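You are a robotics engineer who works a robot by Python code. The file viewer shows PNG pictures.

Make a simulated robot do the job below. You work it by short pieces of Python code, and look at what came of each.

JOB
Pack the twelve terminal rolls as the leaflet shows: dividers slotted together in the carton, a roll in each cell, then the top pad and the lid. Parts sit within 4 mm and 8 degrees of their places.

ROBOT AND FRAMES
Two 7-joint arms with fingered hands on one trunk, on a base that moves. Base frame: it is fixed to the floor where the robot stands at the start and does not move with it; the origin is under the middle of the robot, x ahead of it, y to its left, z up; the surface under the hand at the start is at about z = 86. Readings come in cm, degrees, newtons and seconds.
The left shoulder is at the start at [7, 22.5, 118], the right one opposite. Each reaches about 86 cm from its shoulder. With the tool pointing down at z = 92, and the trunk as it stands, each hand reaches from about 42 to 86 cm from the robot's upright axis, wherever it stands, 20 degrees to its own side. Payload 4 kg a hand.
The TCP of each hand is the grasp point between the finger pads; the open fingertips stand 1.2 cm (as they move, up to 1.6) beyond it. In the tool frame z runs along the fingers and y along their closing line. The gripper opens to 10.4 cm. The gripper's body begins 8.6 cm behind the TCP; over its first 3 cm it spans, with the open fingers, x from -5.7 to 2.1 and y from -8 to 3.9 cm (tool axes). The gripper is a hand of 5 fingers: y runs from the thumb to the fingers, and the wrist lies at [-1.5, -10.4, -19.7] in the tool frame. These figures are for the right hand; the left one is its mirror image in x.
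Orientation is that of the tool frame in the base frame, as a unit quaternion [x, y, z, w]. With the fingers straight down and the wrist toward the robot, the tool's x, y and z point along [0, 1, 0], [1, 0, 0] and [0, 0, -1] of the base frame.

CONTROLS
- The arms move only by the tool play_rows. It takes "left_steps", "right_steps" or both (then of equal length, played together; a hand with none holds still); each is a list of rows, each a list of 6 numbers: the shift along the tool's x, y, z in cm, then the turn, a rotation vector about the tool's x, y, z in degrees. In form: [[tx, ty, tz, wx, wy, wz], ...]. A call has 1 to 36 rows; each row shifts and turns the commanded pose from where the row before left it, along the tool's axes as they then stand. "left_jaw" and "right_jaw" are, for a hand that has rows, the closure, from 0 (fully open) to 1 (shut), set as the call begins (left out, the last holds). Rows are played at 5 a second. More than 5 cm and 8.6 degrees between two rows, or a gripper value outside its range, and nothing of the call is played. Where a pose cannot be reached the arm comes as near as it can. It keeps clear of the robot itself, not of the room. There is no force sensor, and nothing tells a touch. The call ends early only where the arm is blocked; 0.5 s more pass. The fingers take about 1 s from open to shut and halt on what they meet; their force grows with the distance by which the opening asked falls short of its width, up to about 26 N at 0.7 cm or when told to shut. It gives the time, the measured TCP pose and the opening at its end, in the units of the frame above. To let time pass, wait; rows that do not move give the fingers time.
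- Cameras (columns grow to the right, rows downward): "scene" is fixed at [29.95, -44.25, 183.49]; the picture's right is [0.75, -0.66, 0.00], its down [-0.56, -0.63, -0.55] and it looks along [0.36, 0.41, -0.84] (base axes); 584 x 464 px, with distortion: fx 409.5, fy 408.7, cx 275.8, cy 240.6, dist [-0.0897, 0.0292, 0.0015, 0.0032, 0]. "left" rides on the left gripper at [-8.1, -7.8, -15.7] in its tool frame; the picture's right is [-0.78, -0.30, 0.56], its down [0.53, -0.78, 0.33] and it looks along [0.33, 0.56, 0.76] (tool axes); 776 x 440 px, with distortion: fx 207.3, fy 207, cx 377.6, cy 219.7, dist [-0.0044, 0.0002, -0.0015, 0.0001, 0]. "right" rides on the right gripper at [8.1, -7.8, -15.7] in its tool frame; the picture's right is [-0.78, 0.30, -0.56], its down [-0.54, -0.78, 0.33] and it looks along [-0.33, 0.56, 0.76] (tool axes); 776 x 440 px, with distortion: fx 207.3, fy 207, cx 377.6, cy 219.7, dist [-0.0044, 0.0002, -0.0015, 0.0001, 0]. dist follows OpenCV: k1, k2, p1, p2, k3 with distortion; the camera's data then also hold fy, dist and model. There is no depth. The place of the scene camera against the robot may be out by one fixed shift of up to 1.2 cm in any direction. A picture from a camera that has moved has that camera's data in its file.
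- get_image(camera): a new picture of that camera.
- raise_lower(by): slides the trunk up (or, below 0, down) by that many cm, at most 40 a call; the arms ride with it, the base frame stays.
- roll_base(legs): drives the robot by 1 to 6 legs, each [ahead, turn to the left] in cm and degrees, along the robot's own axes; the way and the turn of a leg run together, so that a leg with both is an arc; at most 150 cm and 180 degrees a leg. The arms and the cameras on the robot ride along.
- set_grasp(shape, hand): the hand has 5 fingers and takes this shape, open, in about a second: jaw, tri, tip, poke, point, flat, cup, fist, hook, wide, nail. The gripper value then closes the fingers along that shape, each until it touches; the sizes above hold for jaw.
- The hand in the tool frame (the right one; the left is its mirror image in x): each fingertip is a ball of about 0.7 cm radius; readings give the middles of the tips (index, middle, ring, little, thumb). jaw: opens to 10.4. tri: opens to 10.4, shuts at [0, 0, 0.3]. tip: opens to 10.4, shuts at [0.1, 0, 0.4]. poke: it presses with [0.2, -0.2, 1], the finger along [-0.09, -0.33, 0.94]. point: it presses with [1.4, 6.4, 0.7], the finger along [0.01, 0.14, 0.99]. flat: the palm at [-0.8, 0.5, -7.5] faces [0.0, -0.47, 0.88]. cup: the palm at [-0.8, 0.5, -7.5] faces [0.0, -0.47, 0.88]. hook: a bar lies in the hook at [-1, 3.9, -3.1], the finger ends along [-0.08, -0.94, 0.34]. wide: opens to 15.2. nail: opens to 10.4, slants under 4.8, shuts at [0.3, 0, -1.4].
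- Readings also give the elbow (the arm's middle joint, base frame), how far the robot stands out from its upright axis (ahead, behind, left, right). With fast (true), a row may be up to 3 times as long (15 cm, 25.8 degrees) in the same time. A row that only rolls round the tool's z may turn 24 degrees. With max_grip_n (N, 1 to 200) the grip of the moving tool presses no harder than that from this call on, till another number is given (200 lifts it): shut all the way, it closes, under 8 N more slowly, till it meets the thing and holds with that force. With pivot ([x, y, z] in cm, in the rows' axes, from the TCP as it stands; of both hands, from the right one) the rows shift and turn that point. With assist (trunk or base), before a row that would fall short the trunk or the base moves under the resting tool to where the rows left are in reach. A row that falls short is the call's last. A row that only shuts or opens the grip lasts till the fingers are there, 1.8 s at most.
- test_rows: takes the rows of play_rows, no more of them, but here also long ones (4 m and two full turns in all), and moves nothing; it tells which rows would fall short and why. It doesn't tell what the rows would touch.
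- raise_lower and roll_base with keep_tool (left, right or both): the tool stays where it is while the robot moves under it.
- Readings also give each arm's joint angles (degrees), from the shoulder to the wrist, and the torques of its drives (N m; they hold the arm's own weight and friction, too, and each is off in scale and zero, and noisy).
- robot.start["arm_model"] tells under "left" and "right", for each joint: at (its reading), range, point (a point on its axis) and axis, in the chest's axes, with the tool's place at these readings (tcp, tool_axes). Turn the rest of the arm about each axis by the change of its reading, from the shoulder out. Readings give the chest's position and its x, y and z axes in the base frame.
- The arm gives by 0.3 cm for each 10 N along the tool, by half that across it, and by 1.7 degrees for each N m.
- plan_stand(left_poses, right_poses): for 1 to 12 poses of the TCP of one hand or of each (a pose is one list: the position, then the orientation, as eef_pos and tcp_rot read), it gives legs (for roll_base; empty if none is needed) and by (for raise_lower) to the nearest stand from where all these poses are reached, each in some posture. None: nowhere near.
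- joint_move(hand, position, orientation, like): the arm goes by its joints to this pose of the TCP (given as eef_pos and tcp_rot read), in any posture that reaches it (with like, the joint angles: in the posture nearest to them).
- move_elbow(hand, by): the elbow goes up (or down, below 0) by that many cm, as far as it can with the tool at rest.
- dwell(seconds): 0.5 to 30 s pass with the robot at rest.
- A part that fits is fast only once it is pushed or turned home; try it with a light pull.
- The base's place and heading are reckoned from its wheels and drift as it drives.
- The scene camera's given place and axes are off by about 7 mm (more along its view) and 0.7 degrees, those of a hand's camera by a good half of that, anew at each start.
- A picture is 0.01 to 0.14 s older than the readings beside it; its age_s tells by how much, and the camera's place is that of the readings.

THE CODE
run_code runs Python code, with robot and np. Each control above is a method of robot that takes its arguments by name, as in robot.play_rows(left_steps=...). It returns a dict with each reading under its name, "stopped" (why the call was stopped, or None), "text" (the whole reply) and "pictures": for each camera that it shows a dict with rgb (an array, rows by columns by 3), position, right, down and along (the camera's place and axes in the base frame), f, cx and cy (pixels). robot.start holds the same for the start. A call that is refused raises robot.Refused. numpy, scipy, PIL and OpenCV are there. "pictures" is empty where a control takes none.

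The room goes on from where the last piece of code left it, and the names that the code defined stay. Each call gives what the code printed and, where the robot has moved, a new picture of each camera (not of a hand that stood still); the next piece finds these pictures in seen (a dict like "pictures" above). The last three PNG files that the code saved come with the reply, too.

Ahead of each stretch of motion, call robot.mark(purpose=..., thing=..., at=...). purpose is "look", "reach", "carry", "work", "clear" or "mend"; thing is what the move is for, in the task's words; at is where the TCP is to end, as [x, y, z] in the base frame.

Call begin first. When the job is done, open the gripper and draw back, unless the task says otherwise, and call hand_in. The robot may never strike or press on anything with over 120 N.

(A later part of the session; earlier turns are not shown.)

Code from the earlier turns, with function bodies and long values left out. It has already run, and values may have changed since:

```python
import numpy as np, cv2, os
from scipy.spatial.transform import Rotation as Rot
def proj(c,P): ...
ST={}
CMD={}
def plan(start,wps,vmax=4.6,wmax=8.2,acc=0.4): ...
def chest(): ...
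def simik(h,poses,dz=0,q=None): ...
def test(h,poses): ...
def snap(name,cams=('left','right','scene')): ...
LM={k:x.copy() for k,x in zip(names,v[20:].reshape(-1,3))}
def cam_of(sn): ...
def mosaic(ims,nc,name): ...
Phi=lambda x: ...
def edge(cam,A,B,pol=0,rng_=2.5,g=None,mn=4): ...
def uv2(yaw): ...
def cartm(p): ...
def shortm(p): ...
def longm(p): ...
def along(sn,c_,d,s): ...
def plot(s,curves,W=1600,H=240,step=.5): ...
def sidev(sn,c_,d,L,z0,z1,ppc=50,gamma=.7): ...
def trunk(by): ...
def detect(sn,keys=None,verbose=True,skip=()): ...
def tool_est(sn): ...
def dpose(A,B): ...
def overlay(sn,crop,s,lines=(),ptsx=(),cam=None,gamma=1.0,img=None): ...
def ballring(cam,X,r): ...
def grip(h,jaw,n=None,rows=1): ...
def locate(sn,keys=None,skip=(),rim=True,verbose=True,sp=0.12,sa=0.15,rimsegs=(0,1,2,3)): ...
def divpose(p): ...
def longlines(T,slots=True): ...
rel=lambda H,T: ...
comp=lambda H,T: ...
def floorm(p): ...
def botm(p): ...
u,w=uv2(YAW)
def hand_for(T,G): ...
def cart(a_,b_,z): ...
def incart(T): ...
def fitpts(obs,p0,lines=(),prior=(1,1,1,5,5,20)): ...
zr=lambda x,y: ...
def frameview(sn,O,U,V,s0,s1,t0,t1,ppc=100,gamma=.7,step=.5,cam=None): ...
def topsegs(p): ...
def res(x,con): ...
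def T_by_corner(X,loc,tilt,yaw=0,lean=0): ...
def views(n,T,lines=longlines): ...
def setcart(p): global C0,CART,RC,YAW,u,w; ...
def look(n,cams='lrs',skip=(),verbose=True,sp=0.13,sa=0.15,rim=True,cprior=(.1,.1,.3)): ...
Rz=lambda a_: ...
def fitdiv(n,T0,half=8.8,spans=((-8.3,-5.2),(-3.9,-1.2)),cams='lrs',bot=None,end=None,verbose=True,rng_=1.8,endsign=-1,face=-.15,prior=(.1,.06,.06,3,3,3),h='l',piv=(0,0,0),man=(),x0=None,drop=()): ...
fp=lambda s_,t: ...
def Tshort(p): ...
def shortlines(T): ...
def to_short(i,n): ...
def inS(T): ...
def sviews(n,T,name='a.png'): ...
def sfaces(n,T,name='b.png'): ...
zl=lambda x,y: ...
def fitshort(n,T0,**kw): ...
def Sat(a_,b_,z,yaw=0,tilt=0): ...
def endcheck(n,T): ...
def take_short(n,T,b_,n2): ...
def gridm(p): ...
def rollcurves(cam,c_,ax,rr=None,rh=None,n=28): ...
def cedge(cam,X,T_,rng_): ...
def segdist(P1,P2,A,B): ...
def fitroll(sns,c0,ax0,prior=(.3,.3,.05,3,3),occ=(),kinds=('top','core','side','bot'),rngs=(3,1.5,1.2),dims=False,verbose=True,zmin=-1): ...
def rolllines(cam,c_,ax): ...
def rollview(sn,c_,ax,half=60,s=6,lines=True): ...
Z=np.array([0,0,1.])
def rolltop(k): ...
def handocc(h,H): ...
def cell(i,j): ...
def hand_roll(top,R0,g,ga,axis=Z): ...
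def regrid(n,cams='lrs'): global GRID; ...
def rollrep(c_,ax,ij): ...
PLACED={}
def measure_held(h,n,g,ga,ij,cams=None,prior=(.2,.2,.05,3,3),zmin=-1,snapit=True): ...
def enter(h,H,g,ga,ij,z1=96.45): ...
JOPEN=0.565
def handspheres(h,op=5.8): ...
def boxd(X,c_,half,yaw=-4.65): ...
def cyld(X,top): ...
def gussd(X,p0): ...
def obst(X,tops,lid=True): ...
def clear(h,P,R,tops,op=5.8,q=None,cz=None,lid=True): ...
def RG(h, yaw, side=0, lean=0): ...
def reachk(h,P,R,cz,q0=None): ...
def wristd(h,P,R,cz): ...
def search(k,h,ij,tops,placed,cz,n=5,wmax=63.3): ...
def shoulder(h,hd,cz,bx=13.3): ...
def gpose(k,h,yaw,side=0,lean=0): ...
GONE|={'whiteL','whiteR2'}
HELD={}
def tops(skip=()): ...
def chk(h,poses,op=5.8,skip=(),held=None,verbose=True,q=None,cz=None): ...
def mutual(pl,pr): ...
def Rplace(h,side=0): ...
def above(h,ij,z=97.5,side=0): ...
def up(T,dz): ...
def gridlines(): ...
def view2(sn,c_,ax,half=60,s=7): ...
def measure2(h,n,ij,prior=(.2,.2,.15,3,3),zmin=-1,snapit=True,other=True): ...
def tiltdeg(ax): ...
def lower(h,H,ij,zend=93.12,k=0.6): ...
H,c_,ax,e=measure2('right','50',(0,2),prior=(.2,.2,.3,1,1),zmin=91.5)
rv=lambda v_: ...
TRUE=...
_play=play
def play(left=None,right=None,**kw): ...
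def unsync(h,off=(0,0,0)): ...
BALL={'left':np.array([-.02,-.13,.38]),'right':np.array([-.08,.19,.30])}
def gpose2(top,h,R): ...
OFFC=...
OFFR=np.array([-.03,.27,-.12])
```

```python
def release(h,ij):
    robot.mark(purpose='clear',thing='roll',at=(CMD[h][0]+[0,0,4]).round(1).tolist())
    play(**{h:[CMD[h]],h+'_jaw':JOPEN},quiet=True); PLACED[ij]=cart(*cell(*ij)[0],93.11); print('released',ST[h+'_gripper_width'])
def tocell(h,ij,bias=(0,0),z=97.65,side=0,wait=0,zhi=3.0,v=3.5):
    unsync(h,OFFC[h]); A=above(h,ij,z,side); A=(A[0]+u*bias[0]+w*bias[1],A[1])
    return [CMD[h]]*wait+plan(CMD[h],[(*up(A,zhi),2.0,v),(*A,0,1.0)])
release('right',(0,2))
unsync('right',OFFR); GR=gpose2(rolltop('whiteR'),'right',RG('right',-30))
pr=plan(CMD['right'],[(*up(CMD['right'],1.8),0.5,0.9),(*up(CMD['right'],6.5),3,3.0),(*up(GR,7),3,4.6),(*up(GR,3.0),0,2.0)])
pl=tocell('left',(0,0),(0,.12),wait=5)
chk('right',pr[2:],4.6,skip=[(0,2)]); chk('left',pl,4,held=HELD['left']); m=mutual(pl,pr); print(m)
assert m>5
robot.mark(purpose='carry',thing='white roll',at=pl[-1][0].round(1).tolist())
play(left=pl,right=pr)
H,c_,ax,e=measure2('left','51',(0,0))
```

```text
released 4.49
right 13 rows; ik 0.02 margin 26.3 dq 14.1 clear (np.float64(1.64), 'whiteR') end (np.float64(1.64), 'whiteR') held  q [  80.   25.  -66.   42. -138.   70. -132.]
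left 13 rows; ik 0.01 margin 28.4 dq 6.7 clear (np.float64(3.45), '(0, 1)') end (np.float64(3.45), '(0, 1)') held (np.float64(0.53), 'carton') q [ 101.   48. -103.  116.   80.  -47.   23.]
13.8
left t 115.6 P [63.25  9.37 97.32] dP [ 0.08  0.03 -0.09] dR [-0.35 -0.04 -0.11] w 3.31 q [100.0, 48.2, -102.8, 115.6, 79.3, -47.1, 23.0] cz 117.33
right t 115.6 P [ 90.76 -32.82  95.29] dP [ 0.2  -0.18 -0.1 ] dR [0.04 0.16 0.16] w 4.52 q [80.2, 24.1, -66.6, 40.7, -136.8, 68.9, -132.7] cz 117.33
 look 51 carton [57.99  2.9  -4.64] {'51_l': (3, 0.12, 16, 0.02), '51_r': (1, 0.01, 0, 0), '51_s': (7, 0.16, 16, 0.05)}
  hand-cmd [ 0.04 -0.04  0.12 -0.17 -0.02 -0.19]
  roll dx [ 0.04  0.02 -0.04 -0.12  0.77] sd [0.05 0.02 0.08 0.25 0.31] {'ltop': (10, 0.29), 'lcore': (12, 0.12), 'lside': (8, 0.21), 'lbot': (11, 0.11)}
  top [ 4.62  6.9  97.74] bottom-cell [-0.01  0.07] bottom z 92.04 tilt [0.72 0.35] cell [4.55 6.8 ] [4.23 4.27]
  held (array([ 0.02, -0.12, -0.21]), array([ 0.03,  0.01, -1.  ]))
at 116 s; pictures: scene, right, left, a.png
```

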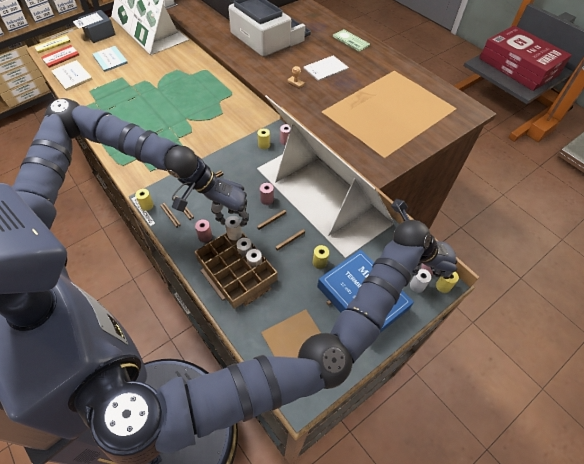

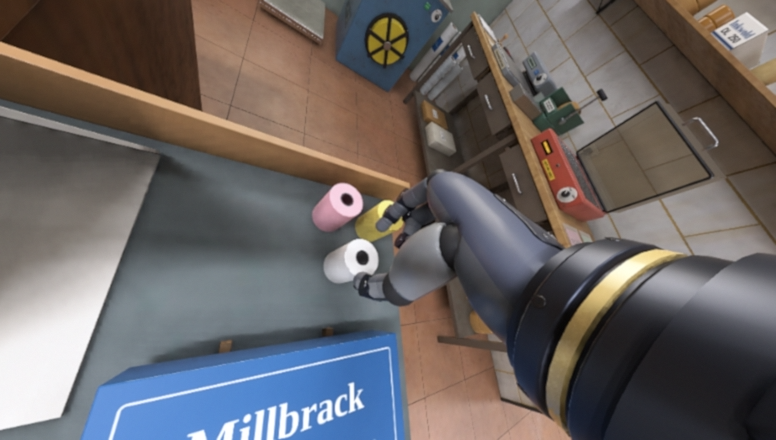

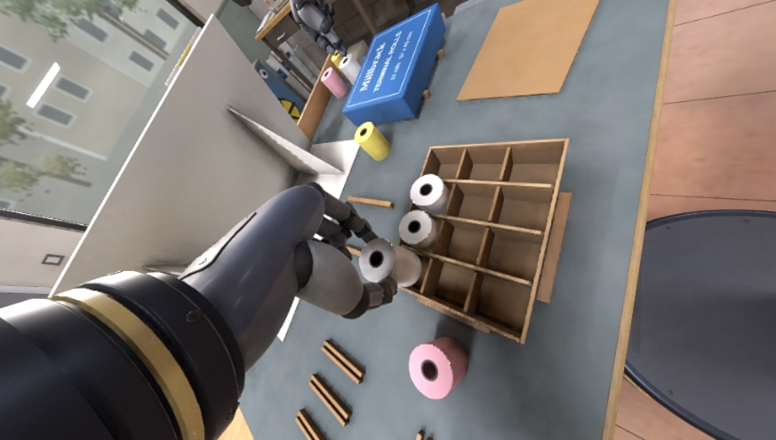

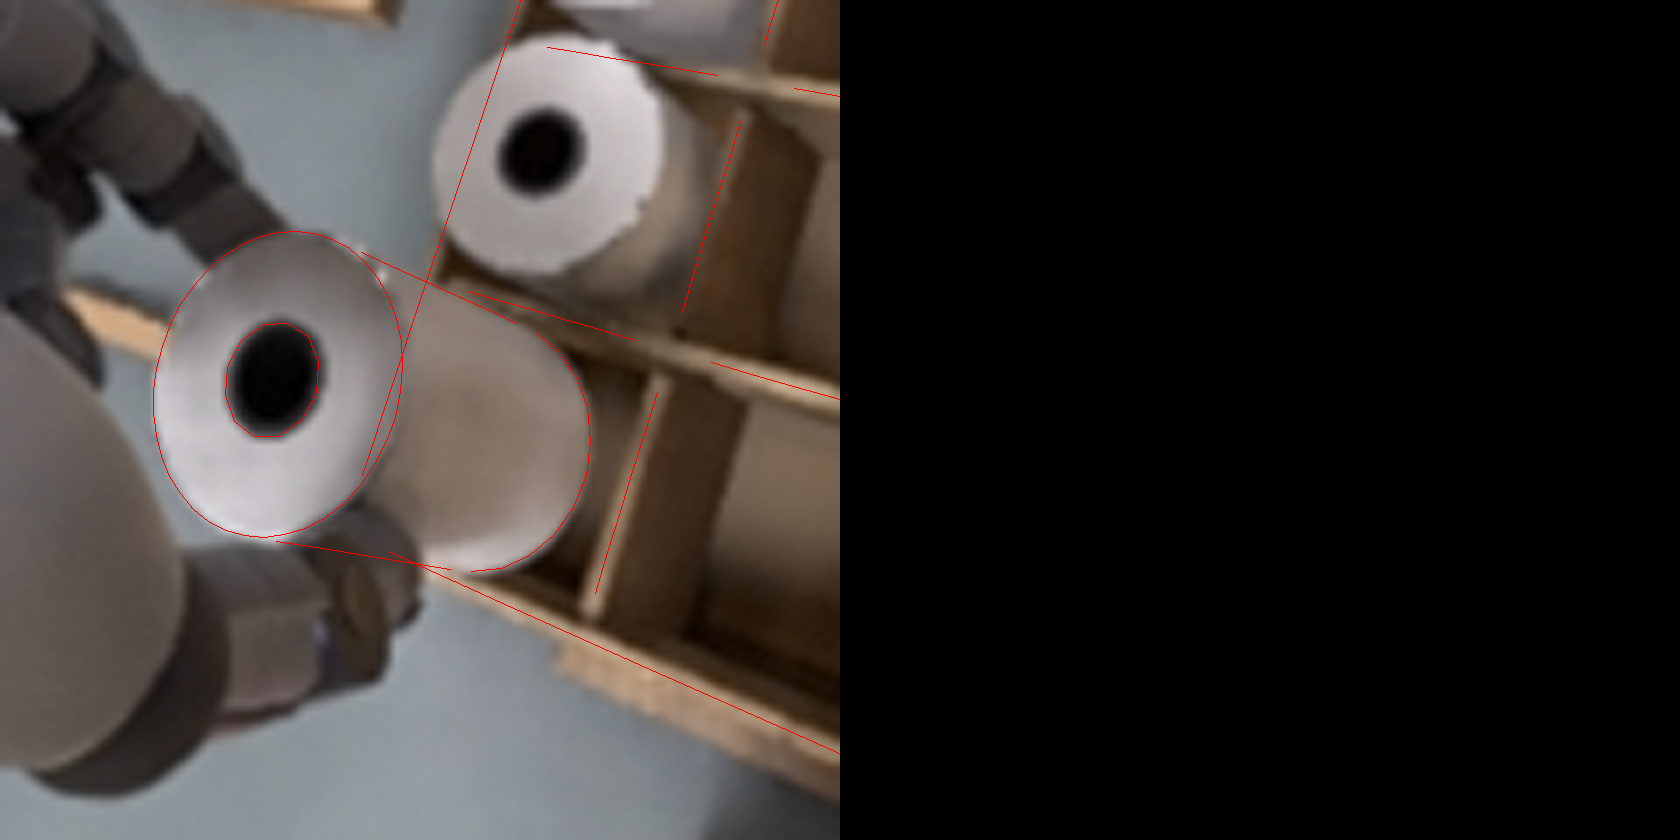

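```python
def seeroll(h,k,n,prior=(.4,.4,.25,.3,.3)):
    sn=n+'_'+h[0]; H=tool_est(sn); c_,ax=fitroll([sn],rolltop(k),Z,prior=prior,occ=handocc(h,H))
    G=gpose2(c_,h,H[1]); print(' ',h,k,'roll',c_,'to go',G[0]-H[0],'hand-cmd',dpose(H,CMD[h])); return H,c_,ax,G[0]-H[0]
def enterpath(h,H,ij,z1=96.4,k=0.8):
    cc,_=cell(*ij); g,ga=HELD[h]; CMD[h]=(CMD[h][0]+k*(H[0]-CMD[h][0]),H[1])
    ga2=Z@H[1] if tiltdeg(H[1]@ga)<0.9 else ga
    b=g-5.7*ga; g2=b+5.7*ga2            # aim the foot, not the top
    A=hand_roll(cart(*cc,97.27),H[1],g2,ga2); B=hand_roll(cart(*cc,z1),H[1],g2,ga2)
    return plan(CMD[h],[(*A,0.05,0.25),(*B,0,0.3)])
Hr,cr,axr,d=seeroll('right','whiteR','51')
assert np.linalg.norm(d[:2])<0.6 and -3.6<d[2]<-2.4
T=(CMD['right'][0]+d*[1,1,1]+[0,0,-.05],CMD['right'][1])
pr=plan(CMD['right'],[(*up(T,1.9),0.3,0.6),(*T,0,0.8)]); pl=enterpath('left',H,(0,0)); print(len(pl),len(pr))
play(left=pl,right=pr,right_jaw=0.48)
GONE.add('whiteR')
H,c_,ax,e=measure2('left','52',(0,0),prior=(.2,.2,.15,3,3),zmin=91.5)
Hr,cr,axr,d=seeroll('right','whiteR','52')
def gview(h,sn,c_,ax):
    H=tool_est(sn); cam=cam_of(sn); tp=np.array(ST[h+'_fingertips']); q=proj(cam,H[0]+H[1]@np.array([0,0,1.]))[0].astype(int)
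    return overlay(sn,(q[0]-60,q[1]-60,q[0]+60,q[1]+60),7,[ballring(cam,H[0]+H[1]@tp[i],0.72) for i in (0,4)]+rolllines(cam,c_,ax),gamma=.8)
mosaic([view2('52_l',c_,ax),gview('right','52_r',cr,axr)],2,'a.png')
```

```text
roll dx [0.03 0.04 0.06 0.14 0.15] sd [0.02 0.03 0.06 0.2  0.19] {'rtop': (19, 0.1), 'rcore': (12, 0.13), 'rside': (11, 0.05), 'rbot': (11, 0.09)}
  right whiteR roll [ 90.72 -32.77  92.87] to go [-0.1  -0.07 -2.81] hand-cmd [ 0.13  0.1  -0.14  0.21  0.05  0.14]
5 5
left t 117.0 P [63.16  9.36 95.97] dP [-0.05  0.13 -0.22] dR [-0.18 -0.02  0.08] w 3.31 q [100.1, 47.8, -105.1, 115.7, 77.6, -45.1, 24.2] cz 117.08
right t 117.0 P [ 90.72 -32.88  92.6 ] dP [ 0.26 -0.17  0.07] dR [0.1  0.06 0.26] w 5.3 q [78.0, 24.3, -67.3, 40.6, -137.2, 66.5, -131.6] cz 117.08
 look 52 carton [58.    2.92 -4.66] {'52_l': (3, 0.04, 17, 0.04), '52_r': (1, 0.01, 0, 0), '52_s': (6, 0.07, 18, 0.1)}
  hand-cmd [-0.04  0.06 -0.07 -0.08  0.03 -0.02]
  roll dx [-0.08 -0.02  0.05  0.05 -1.94] sd [0.08 0.02 0.11 0.47 1.27] {'ltop': (13, 0.31), 'lcore': (12, 0.03), 'lside': (8, 0.28)}
  top [ 4.49  6.85 96.39] bottom-cell [0.06 0.03] bottom z 90.69 tilt [-1.19  0.22] cell [4.55 6.79] [4.25 4.28]
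  held (array([-0.05, -0.16, -0.26]), array([-0.  , -0.01, -1.  ]))
  roll dx [ 0.14 -0.07 -0.11  0.09  0.17] sd [0.02 0.03 0.05 0.18 0.19] {'rtop': (19, 0.12), 'rcore': (12, 0.17), 'rside': (9, 0.06), 'rbot': (10, 0.05)}
  right whiteR roll [ 90.82 -32.87  92.7 ] to go [ 0.01  0.04 -0.09] hand-cmd [ 0.22 -0.04 -0.16  0.12  0.02  0.31]
at 117 s; pictures: scene, right, left, a.png
```

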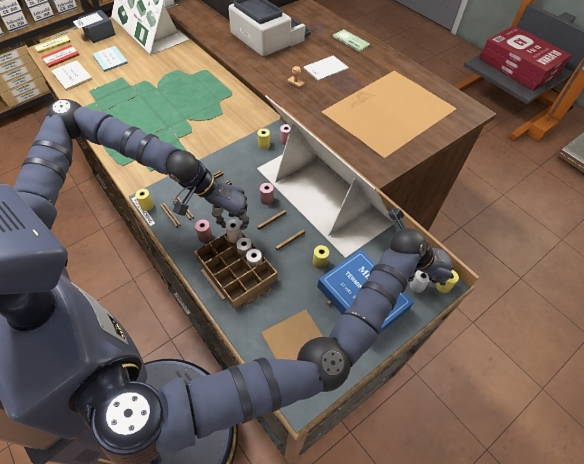

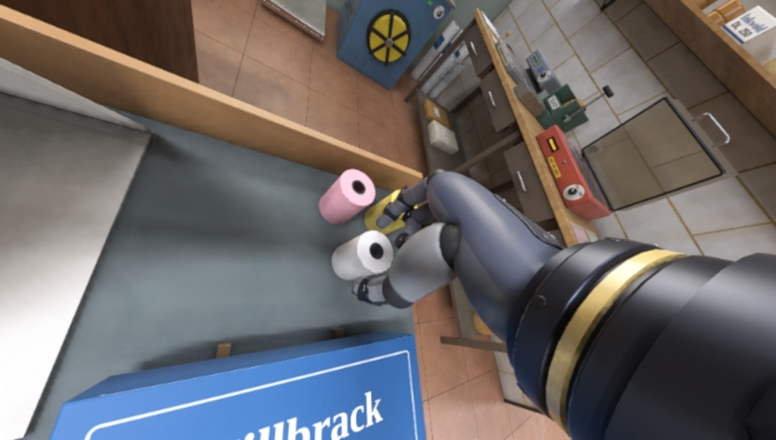

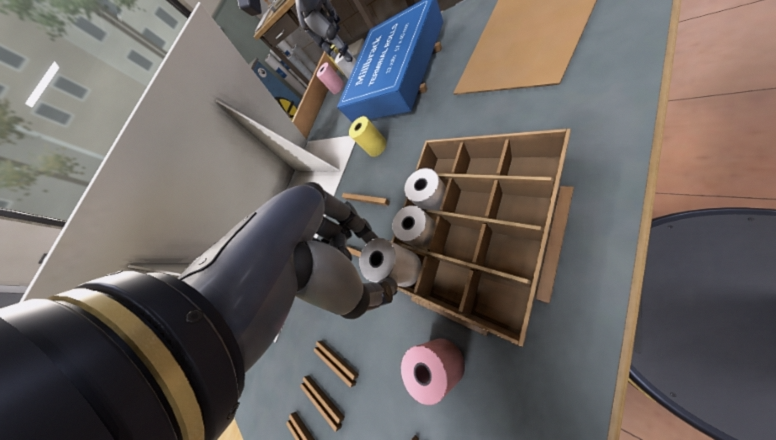

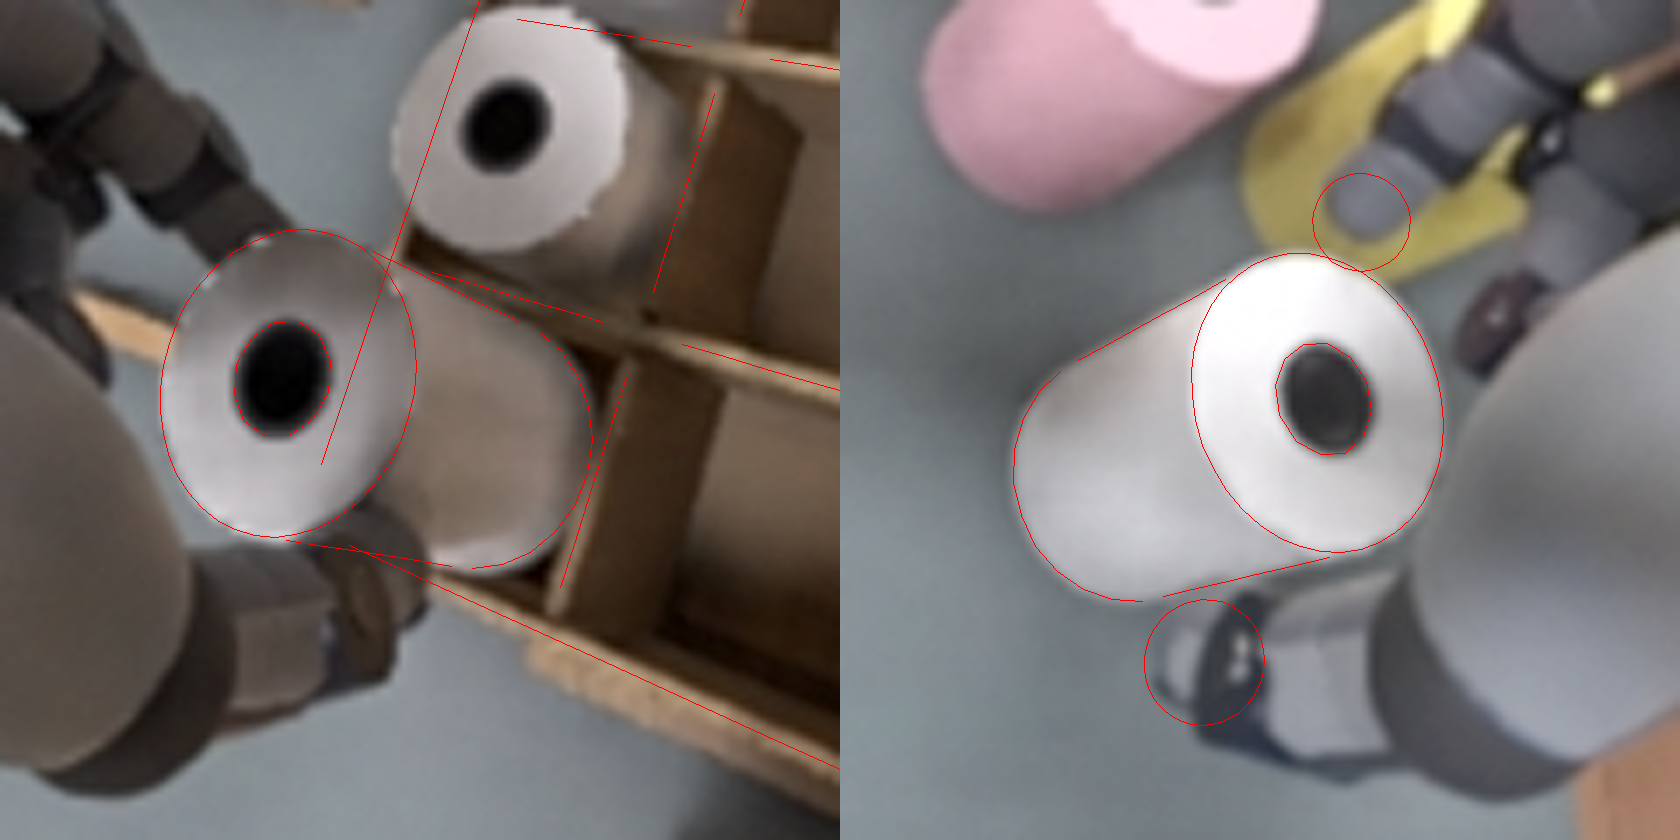

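```python
def lowerpath(h,H,ij,zend=93.12,k=0.6):
    cc,_=cell(*ij); CMD[h]=(CMD[h][0]+k*(H[0]-CMD[h][0]),CMD[h][1]); g,ga=HELD[h]
    B=hand_roll(cart(*cc,zend),CMD[h][1],g,Z@CMD[h][1] @np.eye(3) if tiltdeg(CMD[h][1]@ga)<2.0 else ga)
    return plan(CMD[h],[(*B,0,0.8)])
def heldfit(h,k,n):
    sn=n+'_'+h[0]; H=tool_est(sn); c_,ax=fitroll([sn],rolltop(k),Z,prior=(.4,.4,.2,2,2),occ=handocc(h,H)); HELD[h]=((c_-H[0])@H[1],ax@H[1])
    print(' ',h,'holds',HELD[h],'w',ST[h+'_gripper_width'],'tilt',tiltdeg(ax).round(1)); return H,c_,ax
pl=lowerpath('left',H,(0,0))
play(left=pl,right=[CMD['right']],right_jaw=1.0,max_grip_n=8)
H,c_,ax,e=measure2('left','53',(0,0),prior=(.2,.2,.15,1,1),zmin=91.5)
Hr,cr,axr=heldfit('right','whiteR','53')
mosaic([view2('53_l',c_,ax),gview('right','53_r',cr,axr)],2,'a.png')
```

```text
left t 118.5 P [63.18  9.23 92.66] dP [-0.05 -0.01 -0.2 ] dR [-0.29 -0.06  0.08] w 3.34 q [96.0, 47.3, -106.3, 115.0, 72.2, -42.6, 26.0] cz 117.08
right t 118.5 P [ 90.72 -32.9   92.58] dP [ 0.26 -0.19  0.05] dR [0.1  0.06 0.26] w 3.5 q [78.0, 24.3, -67.3, 40.6, -137.2, 66.5, -131.6] cz 117.08
 look 53 carton [57.98  2.9  -4.68] {'53_l': (1, 0.02, 14, 0.04), '53_r': (1, 0.01, 0, 0), '53_s': (6, 0.09, 17, 0.04)}
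  hand-cmd [-0.04 -0.02 -0.04 -0.09 -0.01 -0.05]
  roll dx [-0.    0.    0.03  0.81 -0.12] sd [0.07 0.02 0.1  1.08 0.7 ] {'ltop': (14, 0.21), 'lcore': (12, 0.12), 'lside': (1, 0.2)}
  top [ 4.52  6.79 93.11] bottom-cell [0.1  0.06] bottom z 87.41 tilt [-1.28 -0.58] cell [4.55 6.79] [4.25 4.28]
  held (array([-0.05, -0.16, -0.29]), array([-0.01,  0.  , -1.  ]))
  roll dx [ 0.12 -0.05 -0.06  0.27 -0.24] sd [0.02 0.04 0.07 0.25 0.24] {'rtop': (13, 0.2), 'rcore': (12, 0.16), 'rside': (9, 0.04), 'rbot': (10, 0.02)}
  right holds (array([-0.03,  0.15, -0.39]), array([-0., -0., -1.])) w 3.5 tilt 0.4
at 118 s; pictures: scene, right, left, a.png
```

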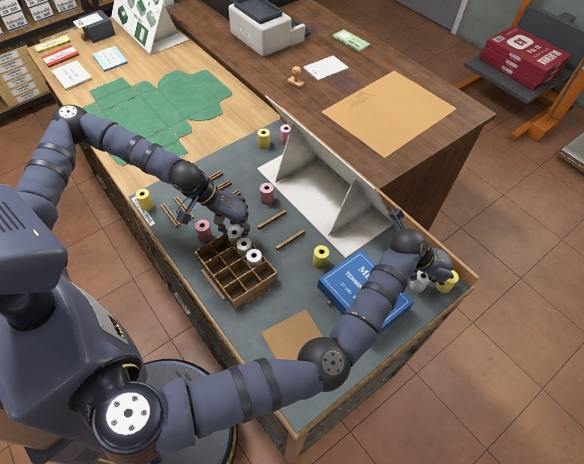

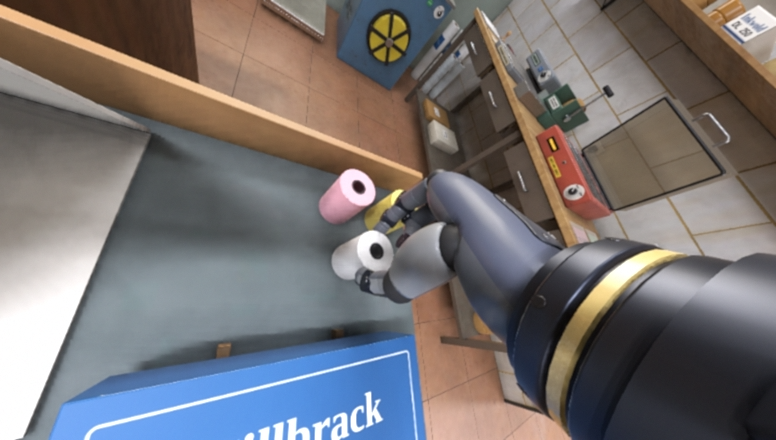

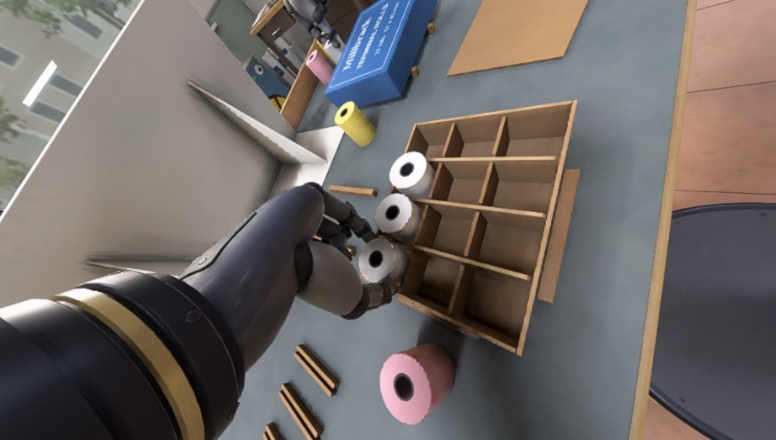

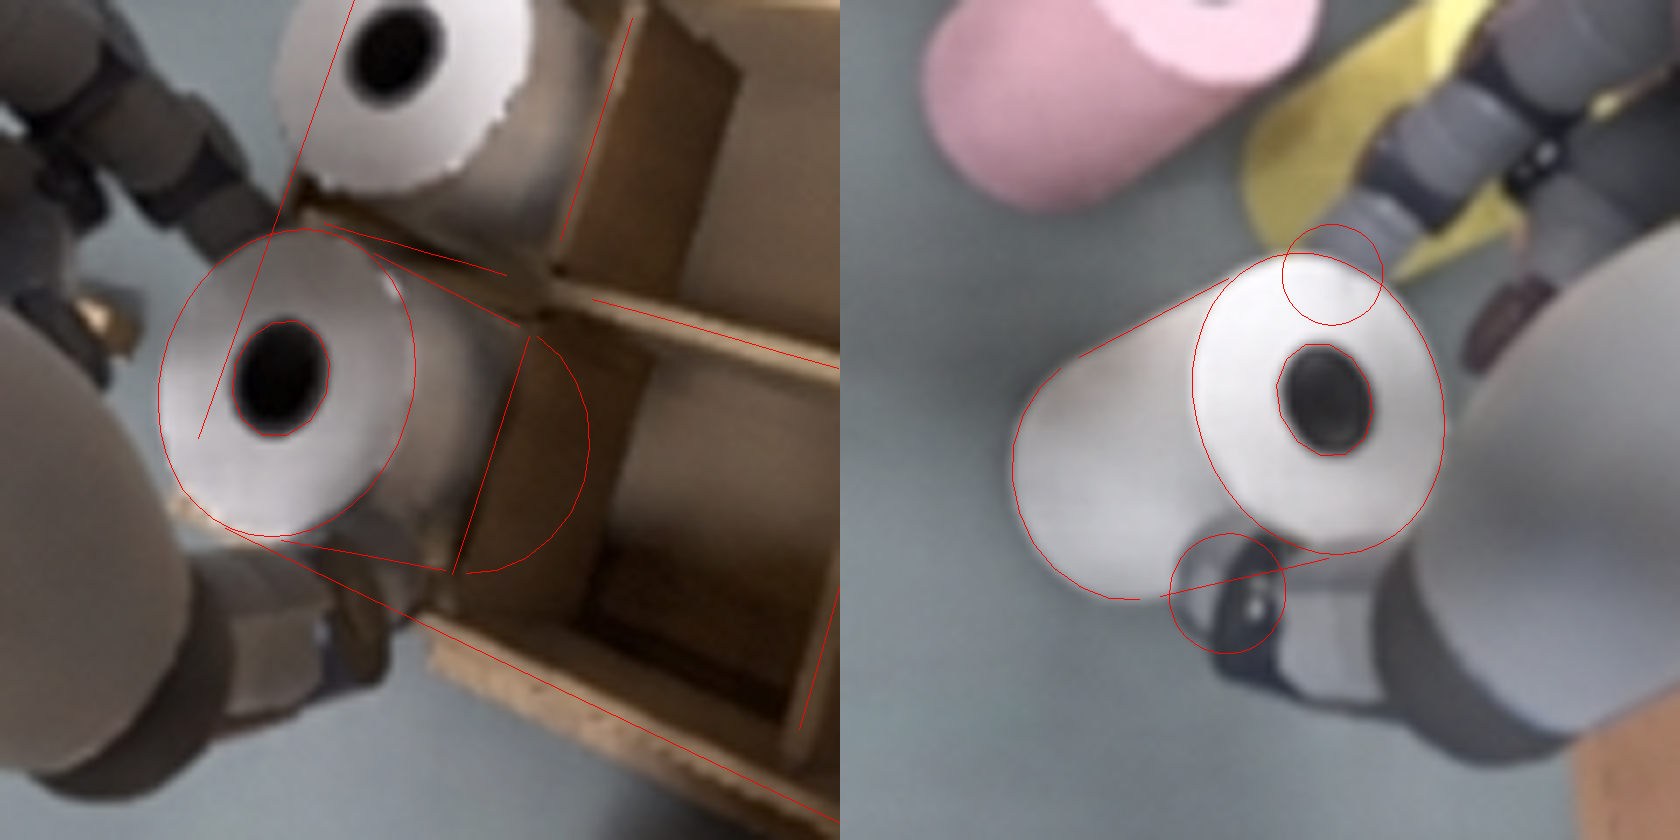

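```python
def fetchpath(h,k,R,off,hover=3.0,zhi=6.5,wait=3,via=(),zin=6):
    unsync(h,off); G=gpose2(rolltop(k),h,R)
    return [CMD[h]]*wait+plan(CMD[h],[(*up(CMD[h],1.8),0.5,0.9),(*up(CMD[h],zhi),3,3.0),*via,(*up(G,zin),2.5,4.6),(*up(G,hover),0,2.0)])
def carrypath(h,ij,bias=(0,0),z=97.65,side=0,lift=9.0,zhi=4.0,via=(),wait=0,v=4.6):
    unsync(h,OFFC[h]); A=above(h,ij,z,side); A=(A[0]+u*bias[0]+w*bias[1],A[1])
    return [CMD[h]]*wait+plan(CMD[h],[(*up(CMD[h],1.5),0.5,1.0),(*up(CMD[h],lift),3,3.0),*via,(*up(A,zhi),2.0,v),(*A,0,1.1)])
def swap(hf,ij_done,pf,hc,pc,thing,op=4.6):
    PLACED[ij_done]=cart(*cell(*ij_done)[0],93.11)
    chk(hf,pf[6:],op,skip=[ij_done]); chk(hc,pc,4,held=HELD[hc]); P={hf:pf,hc:pc}; m=mutual(P['left'],P['right']); print('mutual',m)
    for h in P:
        t=test(h,P[h]); 
        if 'every row is in reach' not in t: print(t); raise RuntimeError('reach')
    assert m>3
    robot.mark(purpose='carry',thing=thing,at=pc[-1][0].round(1).tolist())
    play(**P,**{hf+'_jaw':JOPEN})
pl=fetchpath('left','yel_near',RG('left',-50),OFFC['left'])
pr=carrypath('right',(0,3),(0,-.08))
swap('left',(0,0),pl,'right',pr,'white roll')
H,c_,ax,e=measure2('right','54',(0,3))
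Hl,cl,axl,d=seeroll('left','yel_near','54')
mosaic([view2('54_r',c_,ax),gview('left','54_l',cl,axl)],2,'a.png')
```

```text
left 9 rows; ik 0.01 margin 19.2 dq 11.8 clear (np.float64(1.75), 'yel_near') end (np.float64(1.75), 'yel_near') held  q [ 105.  101. -107.  119.  108.  -59.  -37.]
right 16 rows; ik 0.02 margin 25.8 dq 15.3 clear (np.float64(1.58), 'yelR') end (np.float64(3.26), '(0, 2)') held (np.float64(0.53), 'carton') q [  70.   37.  -67.  118. -121.   77. -144.]
mutual 22.7
left t 122.1 P [51.42 38.21 95.48] dP [-0.09 -0.07  0.01] dR [ 0.15 -0.07 -0.12] w 4.39 q [99.3, 100.9, -101.0, 119.3, 109.0, -58.4, -37.7] cz 116.72
right t 122.1 P [62.08 -4.21 97.26] dP [0.27 0.21 0.  ] dR [ 0.09  0.14 -0.12] w 3.34 q [70.8, 36.1, -67.2, 117.4, -120.5, 76.8, -144.1] cz 116.72
 look 54 carton [57.97  2.9  -4.76] {'54_l': (5, 0.05, 9, 0.14), '54_r': (3, 0.09, 16, 0.05), '54_s': (8, 0.19, 13, 0.05)}
  hand-cmd [ 0.11  0.01  0.01  0.21  0.05 -0.25]
  roll dx [ 0.09 -0.06 -0.11 -0.06  0.58] sd [0.05 0.01 0.07 0.21 0.26] {'rtop': (11, 0.1), 'rcore': (12, 0.18), 'rside': (9, 0.06), 'rbot': (10, 0.03)}
  top [ 4.76 -6.93 97.56] bottom-cell [ 0.16 -0.1 ] bottom z 91.86 tilt [ 0.64 -0.1 ] cell [ 4.54 -6.82] [4.26 4.23]
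  held (array([-0.13,  0.18, -0.29]), array([-0.01,  0.01, -1.  ]))
  roll dx [ 0.04  0.04 -0.09  0.01  0.79] sd [0.05 0.01 0.07 0.18 0.37] {'ltop': (21, 0.25), 'lcore': (12, 0.05), 'lside': (13, 0.12), 'lbot': (10, 0.12)}
  left yel_near roll [51.45 38.4  92.72] to go [ 0.28  0.2  -3.24] hand-cmd [-0.24 -0.16  0.15  0.22 -0.03 -0.15]
at 122 s; pictures: scene, right, left, a.png
```

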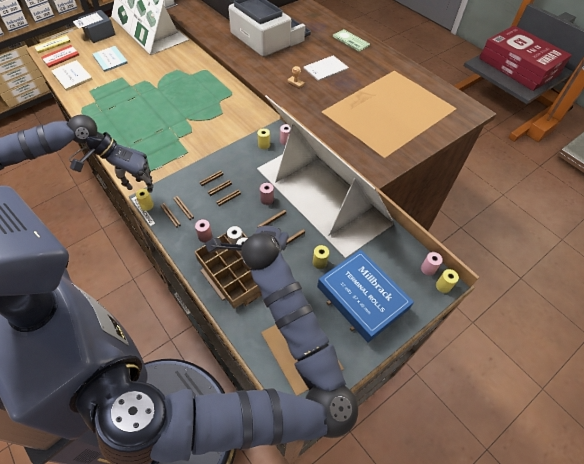

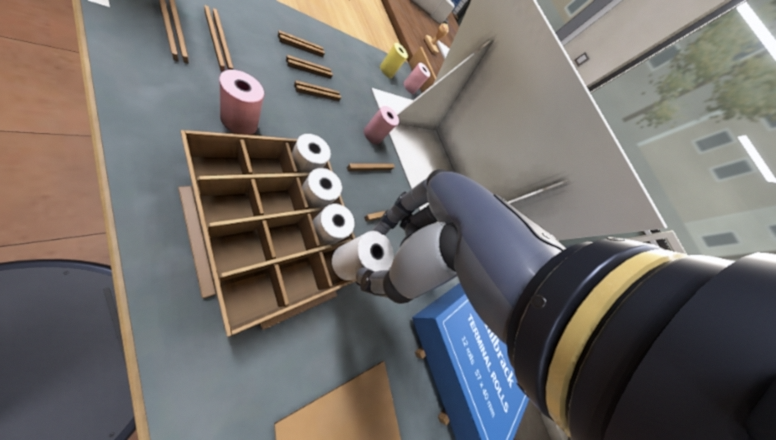

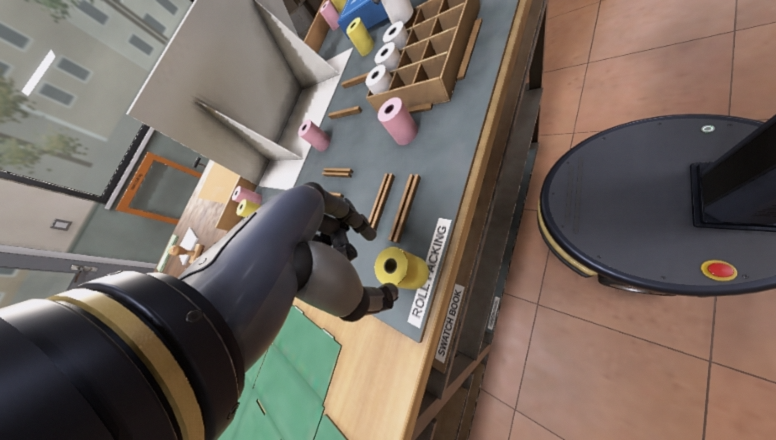

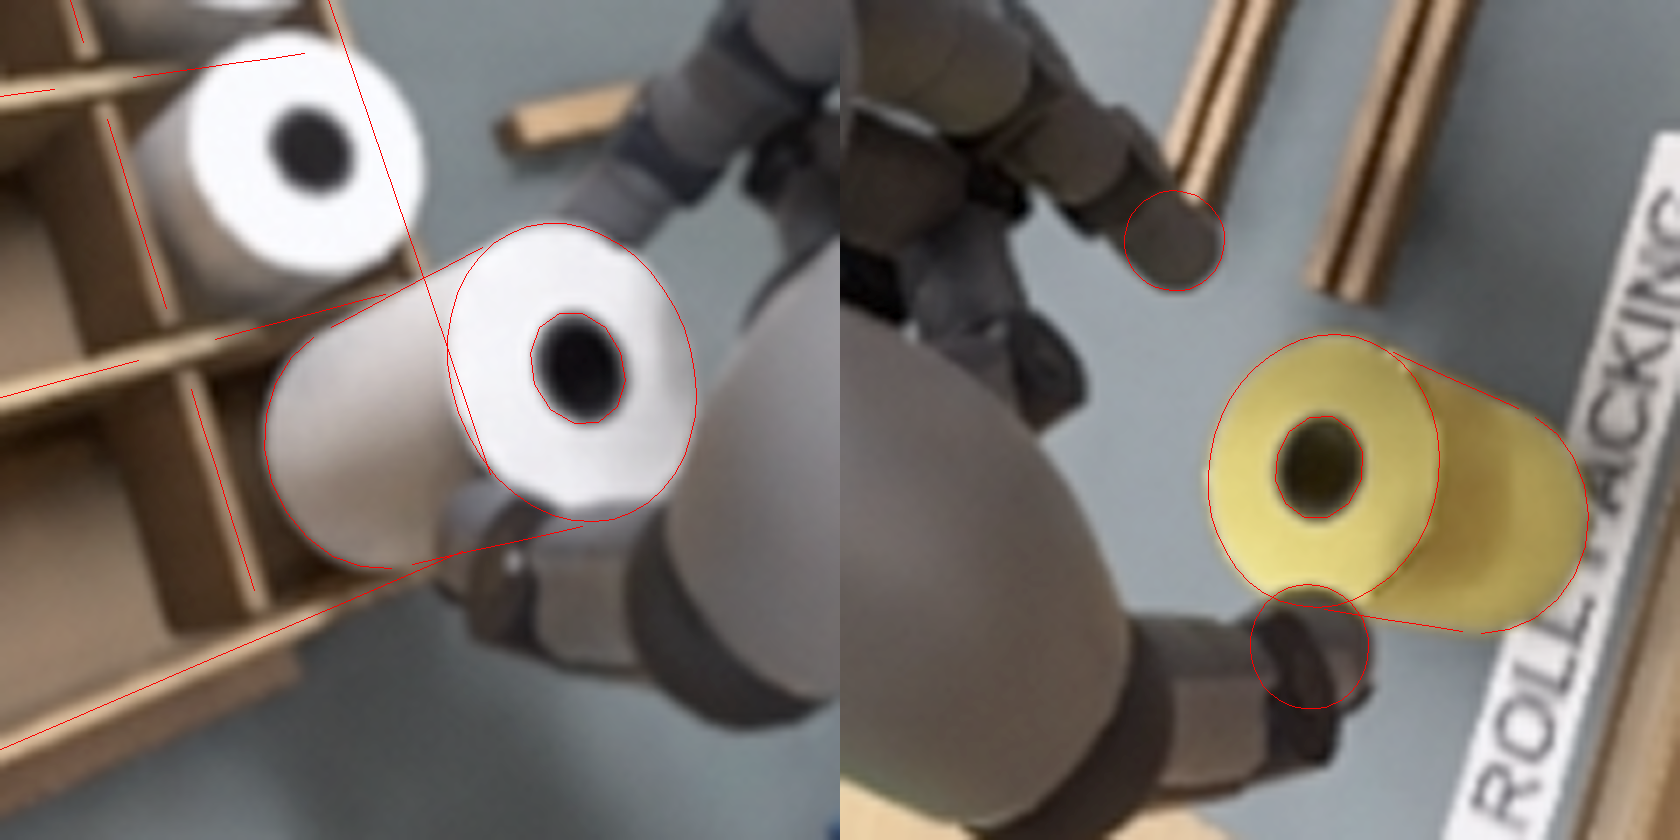

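```python
def finish(h,ij,H,hf,k,d,n1,n2,jaw=0.46):
    """h enters and seats its roll, hf comes down on roll k and pinches it"""
    P={h:enterpath(h,H,ij)}; kw={}
    if hf:
        assert np.linalg.norm(d[:2])<0.7 and -3.7<d[2]<-2.3
        T=(CMD[hf][0]+d,CMD[hf][1]); P[hf]=plan(CMD[hf],[(*up(T,1.9),0.3,0.6),(*T,0,0.8)]); kw={hf+'_jaw':jaw}
    play(**P,**kw)
    if hf: GONE.add(k)
    H,c_,ax,e=measure2(h,n1,ij,prior=(.2,.2,.15,2,2),zmin=91.5); ims=[view2(n1+'_'+h[0],c_,ax)]
    ok=c_[2]<96.75 and tiltdeg(ax)<3.5
    if hf:
        Hf,cf,axf,d=seeroll(hf,k,n1); ims.append(gview(hf,n1+'_'+hf[0],cf,axf)); ok=ok and np.linalg.norm(d[:2])<0.3 and abs(d[2])<0.3
    mosaic(ims,2,'a.png')
    if not ok: print('CHECK'); return H,c_,ax
    return finish2(h,ij,H,hf,k,n2,ims)
def finish2(h,ij,H,hf,k,n2,ims=()):
    P={h:lowerpath(h,H,ij)}; kw={}; ims=list(ims)
    if hf: P[hf]=[CMD[hf]]; kw={hf+'_jaw':1.0,'max_grip_n':8}
    play(**P,**kw)
    H,c_,ax,e=measure2(h,n2,ij,prior=(.2,.2,.15,1,1),zmin=91.5); ims.append(view2(n2+'_'+h[0],c_,ax))
    if hf: Hf,cf,axf=heldfit(hf,k,n2); ims.append(gview(hf,n2+'_'+hf[0],cf,axf))
    mosaic([cv2.resize(i,None,fx=.6,fy=.6,interpolation=cv2.INTER_AREA) for i in ims],2,'a.png')
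    return H,c_,ax
H,c_,ax=finish('right',(0,3),H,'left','yel_near',d+[0,0,.04],'55','56')
```

```text
left t 123.6 P [51.82 38.54 92.28] dP [0.04 0.07 0.01] dR [ 0.15 -0.07 -0.12] w 5.67 q [96.2, 100.0, -104.4, 118.0, 108.3, -52.8, -40.8] cz 116.72
right t 123.6 P [61.84 -4.16 96.15] dP [0.07 0.14 0.04] dR [-0.07  0.19  0.12] w 3.34 q [69.6, 36.3, -68.0, 117.7, -122.0, 75.9, -143.8] cz 116.72
 look 55 carton [57.98  2.89 -4.75] {'55_l': (4, 0.06, 8, 0.12), '55_r': (3, 0.08, 16, 0.05), '55_s': (7, 0.19, 14, 0.05)}
  hand-cmd [-0.03 -0.03  0.03  0.02  0.04  0.01]
  roll dx [-0.03  0.    0.03  0.02  0.6 ] sd [0.08 0.01 0.11 0.34 0.76] {'rtop': (11, 0.08), 'rcore': (12, 0.19), 'rside': (8, 0.09)}
  top [ 4.55 -6.86 96.45] bottom-cell [-0.11 -0.03] bottom z 90.75 tilt [ 1.28 -0.09] cell [ 4.54 -6.81] [4.27 4.24]
  held (array([-0.11,  0.16, -0.31]), array([-0.02,  0.01, -1.  ]))
  roll dx [ 0.01  0.04 -0.06  0.05  0.13] sd [0.03 0.01 0.05 0.17 0.21] {'ltop': (20, 0.23), 'lcore': (12, 0.11), 'lside': (12, 0.11), 'lbot': (9, 0.07)}
  left yel_near roll [51.41 38.4  92.75] to go [-0.05 -0.05 -0.01] hand-cmd [-0.23 -0.11  0.14  0.25 -0.03 -0.19]
left t 125.1 P [51.84 38.56 92.24] dP [ 0.06  0.09 -0.03] dR [ 0.15 -0.07 -0.12] w 3.43 q [96.1, 99.9, -104.5, 117.9, 108.3, -52.8, -40.8] cz 116.72
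right t 125.1 P [61.9  -3.97 92.92] dP [0.16 0.32 0.11] dR [-0.07  0.19  0.12] w 3.34 q [66.2, 36.7, -70.2, 117.3, -126.1, 72.7, -143.7] cz 116.72
 look 56 carton [57.97  2.9  -4.77] {'56_l': (3, 0.05, 8, 0.15), '56_r': (2, 0.13, 17, 0.04), '56_s': (7, 0.19, 16, 0.06)}
  hand-cmd [-0.07  0.01  0.07  0.    0.06 -0.02]
  roll dx [-0.02 -0.    0.04 -0.3   0.02] sd [0.07 0.01 0.1  0.74 0.66] {'rtop': (13, 0.12), 'rcore': (12, 0.16), 'rside': (2, 0.08)}
  top [ 4.46 -6.82 93.22] bottom-cell [-0.21 -0.03] bottom z 87.53 tilt [1.3  0.23] cell [ 4.54 -6.81] [4.27 4.24]
  held (array([-0.1 ,  0.15, -0.35]), array([-0.01,  0.02, -1.  ]))
  roll dx [ 0.07  0.   -0.14  0.06  1.26] sd [0.04 0.02 0.06 0.24 0.3 ] {'ltop': (14, 0.26), 'lcore': (12, 0.11), 'lside': (10, 0.07), 'lbot': (8, 0.05)}
  left holds (array([-0.1 , -0.07, -0.31]), array([ 0.02,  0.01, -1.  ])) w 3.43 tilt 1.3
at 125 s; pictures: scene, right, left, a.png
```

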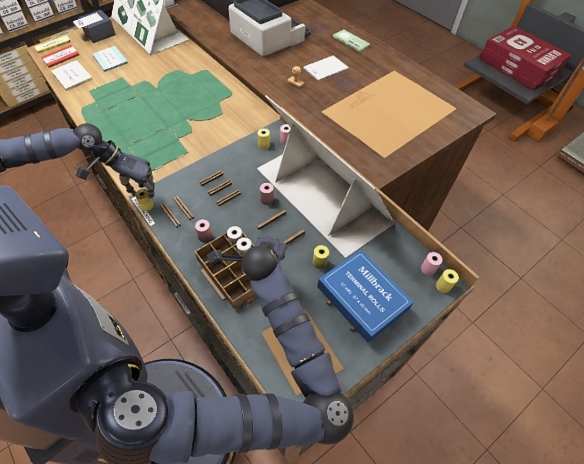

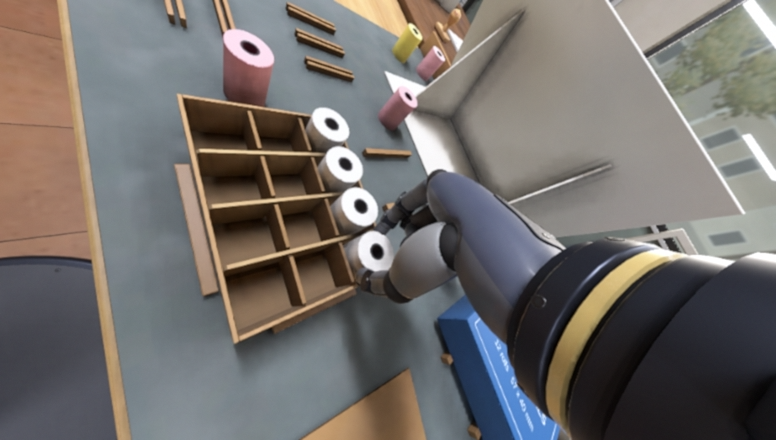

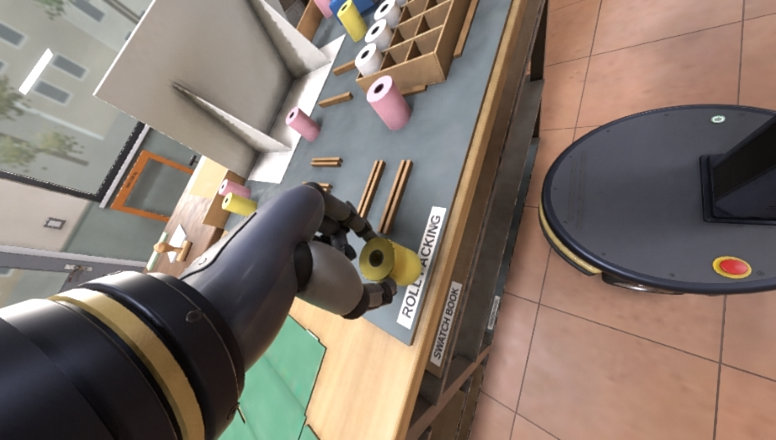

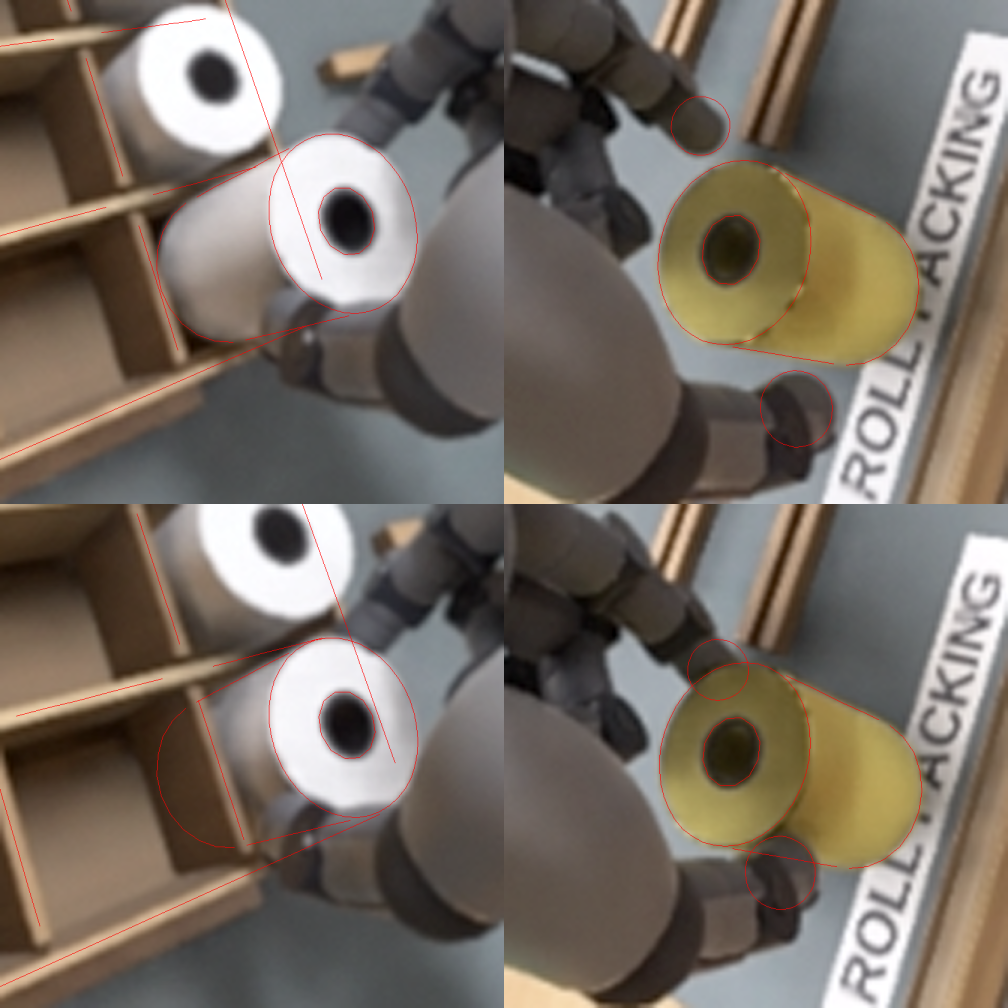

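```python
def scan(h,k,yaws,sides,leans=(0,)):
    o,Rc=chest()
    for lean in leans:
      for side in sides:
        out=[]
        for yaw in yaws:
            G=gpose2(rolltop(k),h,RG(h,yaw,side,lean)); ps=plan(CMD[h],[(*up(CMD[h],8),3),(*up(G,9),3),(*G,0)])
            q,we,mm=simik(h,ps); c=clear(h,*G,tops([k]),5.6,q,o[2]); c2=clear(h,*up(G,8),tops([k]),5.6,q,o[2])
            out.append(f"{yaw}: e{we} m{mm:.0f} c{c[0]} {c[1]} up{c2[0]}")
        print('lean',lean,'side',side,' | '.join(out))
scan('right','yelR',(-60,-50,-40,-30,-20),(0,10,20,30))
```

```text
lean 0 side 0 -60: e5.67 m1 c1.12 pinkR up6.78 | -50: e4.17 m5 c1.22 rail up6.98 | -40: e4.36 m1 c0.92 rail up7.12 | -30: e3.93 m1 c0.68 rail up7.04 | -20: e3.76 m1 c0.54 rail up6.99
lean 0 side 10 -60: e3.52 m1 c1.25 pinkR up6.79 | -50: e3.03 m1 c1.43 rail up6.99 | -40: e2.72 m1 c1.06 rail up7.13 | -30: e2.8 m1 c0.78 rail up7.05 | -20: e3.33 m1 c0.61 rail up7.01
lean 0 side 20 -60: e0.65 m5 c1.25 pinkR up6.8 | -50: e0.15 m5 c1.58 rail up7.0 | -40: e0.29 m5 c1.17 rail up7.14 | -30: e6.47 m5 c0.86 rail up7.07 | -20: e3.27 m1 c0.66 rail up7.02
lean 0 side 30 -60: e0.02 m15 c1.26 pinkR up6.82 | -50: e0.02 m25 c1.71 rail up7.02 | -40: e0.02 m23 c1.27 rail up7.16 | -30: e0.47 m1 c0.94 rail up7.09 | -20: e3.7 m1 c0.7 rail up7.04
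at 125 s; pictures: none, as the robot has not moved
```

```python
pr=fetchpath('right','yelR',RG('right',-50,30),OFFR+[.1,0,0],zin=7)
pl=carrypath('left',(1,0),(-.08,0),lift=8,zhi=3.5)
swap('right',(0,3),pr,'left',pl,'yellow roll')
H,c_,ax,e=measure2('left','57',(1,0))
Hf,cf,axf,d=seeroll('right','yelR','57')
mosaic([view2('57_l',c_,ax),gview('right','57_r',cf,axf)],2,'a.png')
```

```text
right 14 rows; ik 0.02 margin 24.9 dq 14.7 clear (np.float64(1.69), 'yelR') end (np.float64(1.69), 'yelR') held  q [  75.   27.  -53.   34. -139.   51. -113.]
left 13 rows; ik 0.02 margin 15.0 dq 10.1 clear (np.float64(3.35), '(0, 0)') end (np.float64(3.35), '(0, 0)') held (np.float64(0.53), 'carton') q [ 98.  53. -98. 126.  74. -52.  30.]
mutual 16.5
left t 129.6 P [58.66  9.65 97.25] dP [ 0.08 -0.05 -0.1 ] dR [-0.21 -0.06 -0.21] w 3.29 q [101.1, 52.2, -103.4, 125.8, 73.2, -48.8, 31.0] cz 117.2
right t 129.6 P [ 95.55 -37.89  95.45] dP [-0.15 -0.38  0.06] dR [-0.36  0.26  0.25] w 4.37 q [75.0, 27.3, -54.4, 34.6, -138.1, 51.0, -112.7] cz 117.2
 look 57 carton [57.98  2.91 -4.66] {'57_l': (2, 0.05, 17, 0.04), '57_r': (2, 0.02, 0, 0), '57_s': (4, 0.05, 17, 0.05)}
  hand-cmd [ 0.06 -0.14  0.02  0.   -0.07 -0.21]
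  roll dx [ 0.05  0.02 -0.05  0.35 -0.43] sd [0.04 0.02 0.06 0.26 0.28] {'ltop': (14, 0.25), 'lcore': (12, 0.1), 'lside': (7, 0.38), 'lbot': (11, 0.08)}
  top [ 0.04  6.69 97.62] bottom-cell [ 0.08 -0.06] bottom z 91.92 tilt [-0.47 -0.39] cell [0.01 6.79] [4.26 4.29]
  held (array([-0.04, -0.06, -0.26]), array([ 0.01,  0.01, -1.  ]))
  roll dx [-0.01  0.05  0.12  0.14 -0.05] sd [0.05 0.03 0.12 0.28 0.29] {'rtop': (15, 0.03), 'rcore': (11, 0.11), 'rside': (7, 0.11)}
  right yelR roll [ 95.87 -37.56  92.93] to go [ 0.15 -0.14 -2.89] hand-cmd [-0.16  0.19  0.02 -0.18  0.28  0.25]
at 130 s; pictures: scene, right, left, a.png
```

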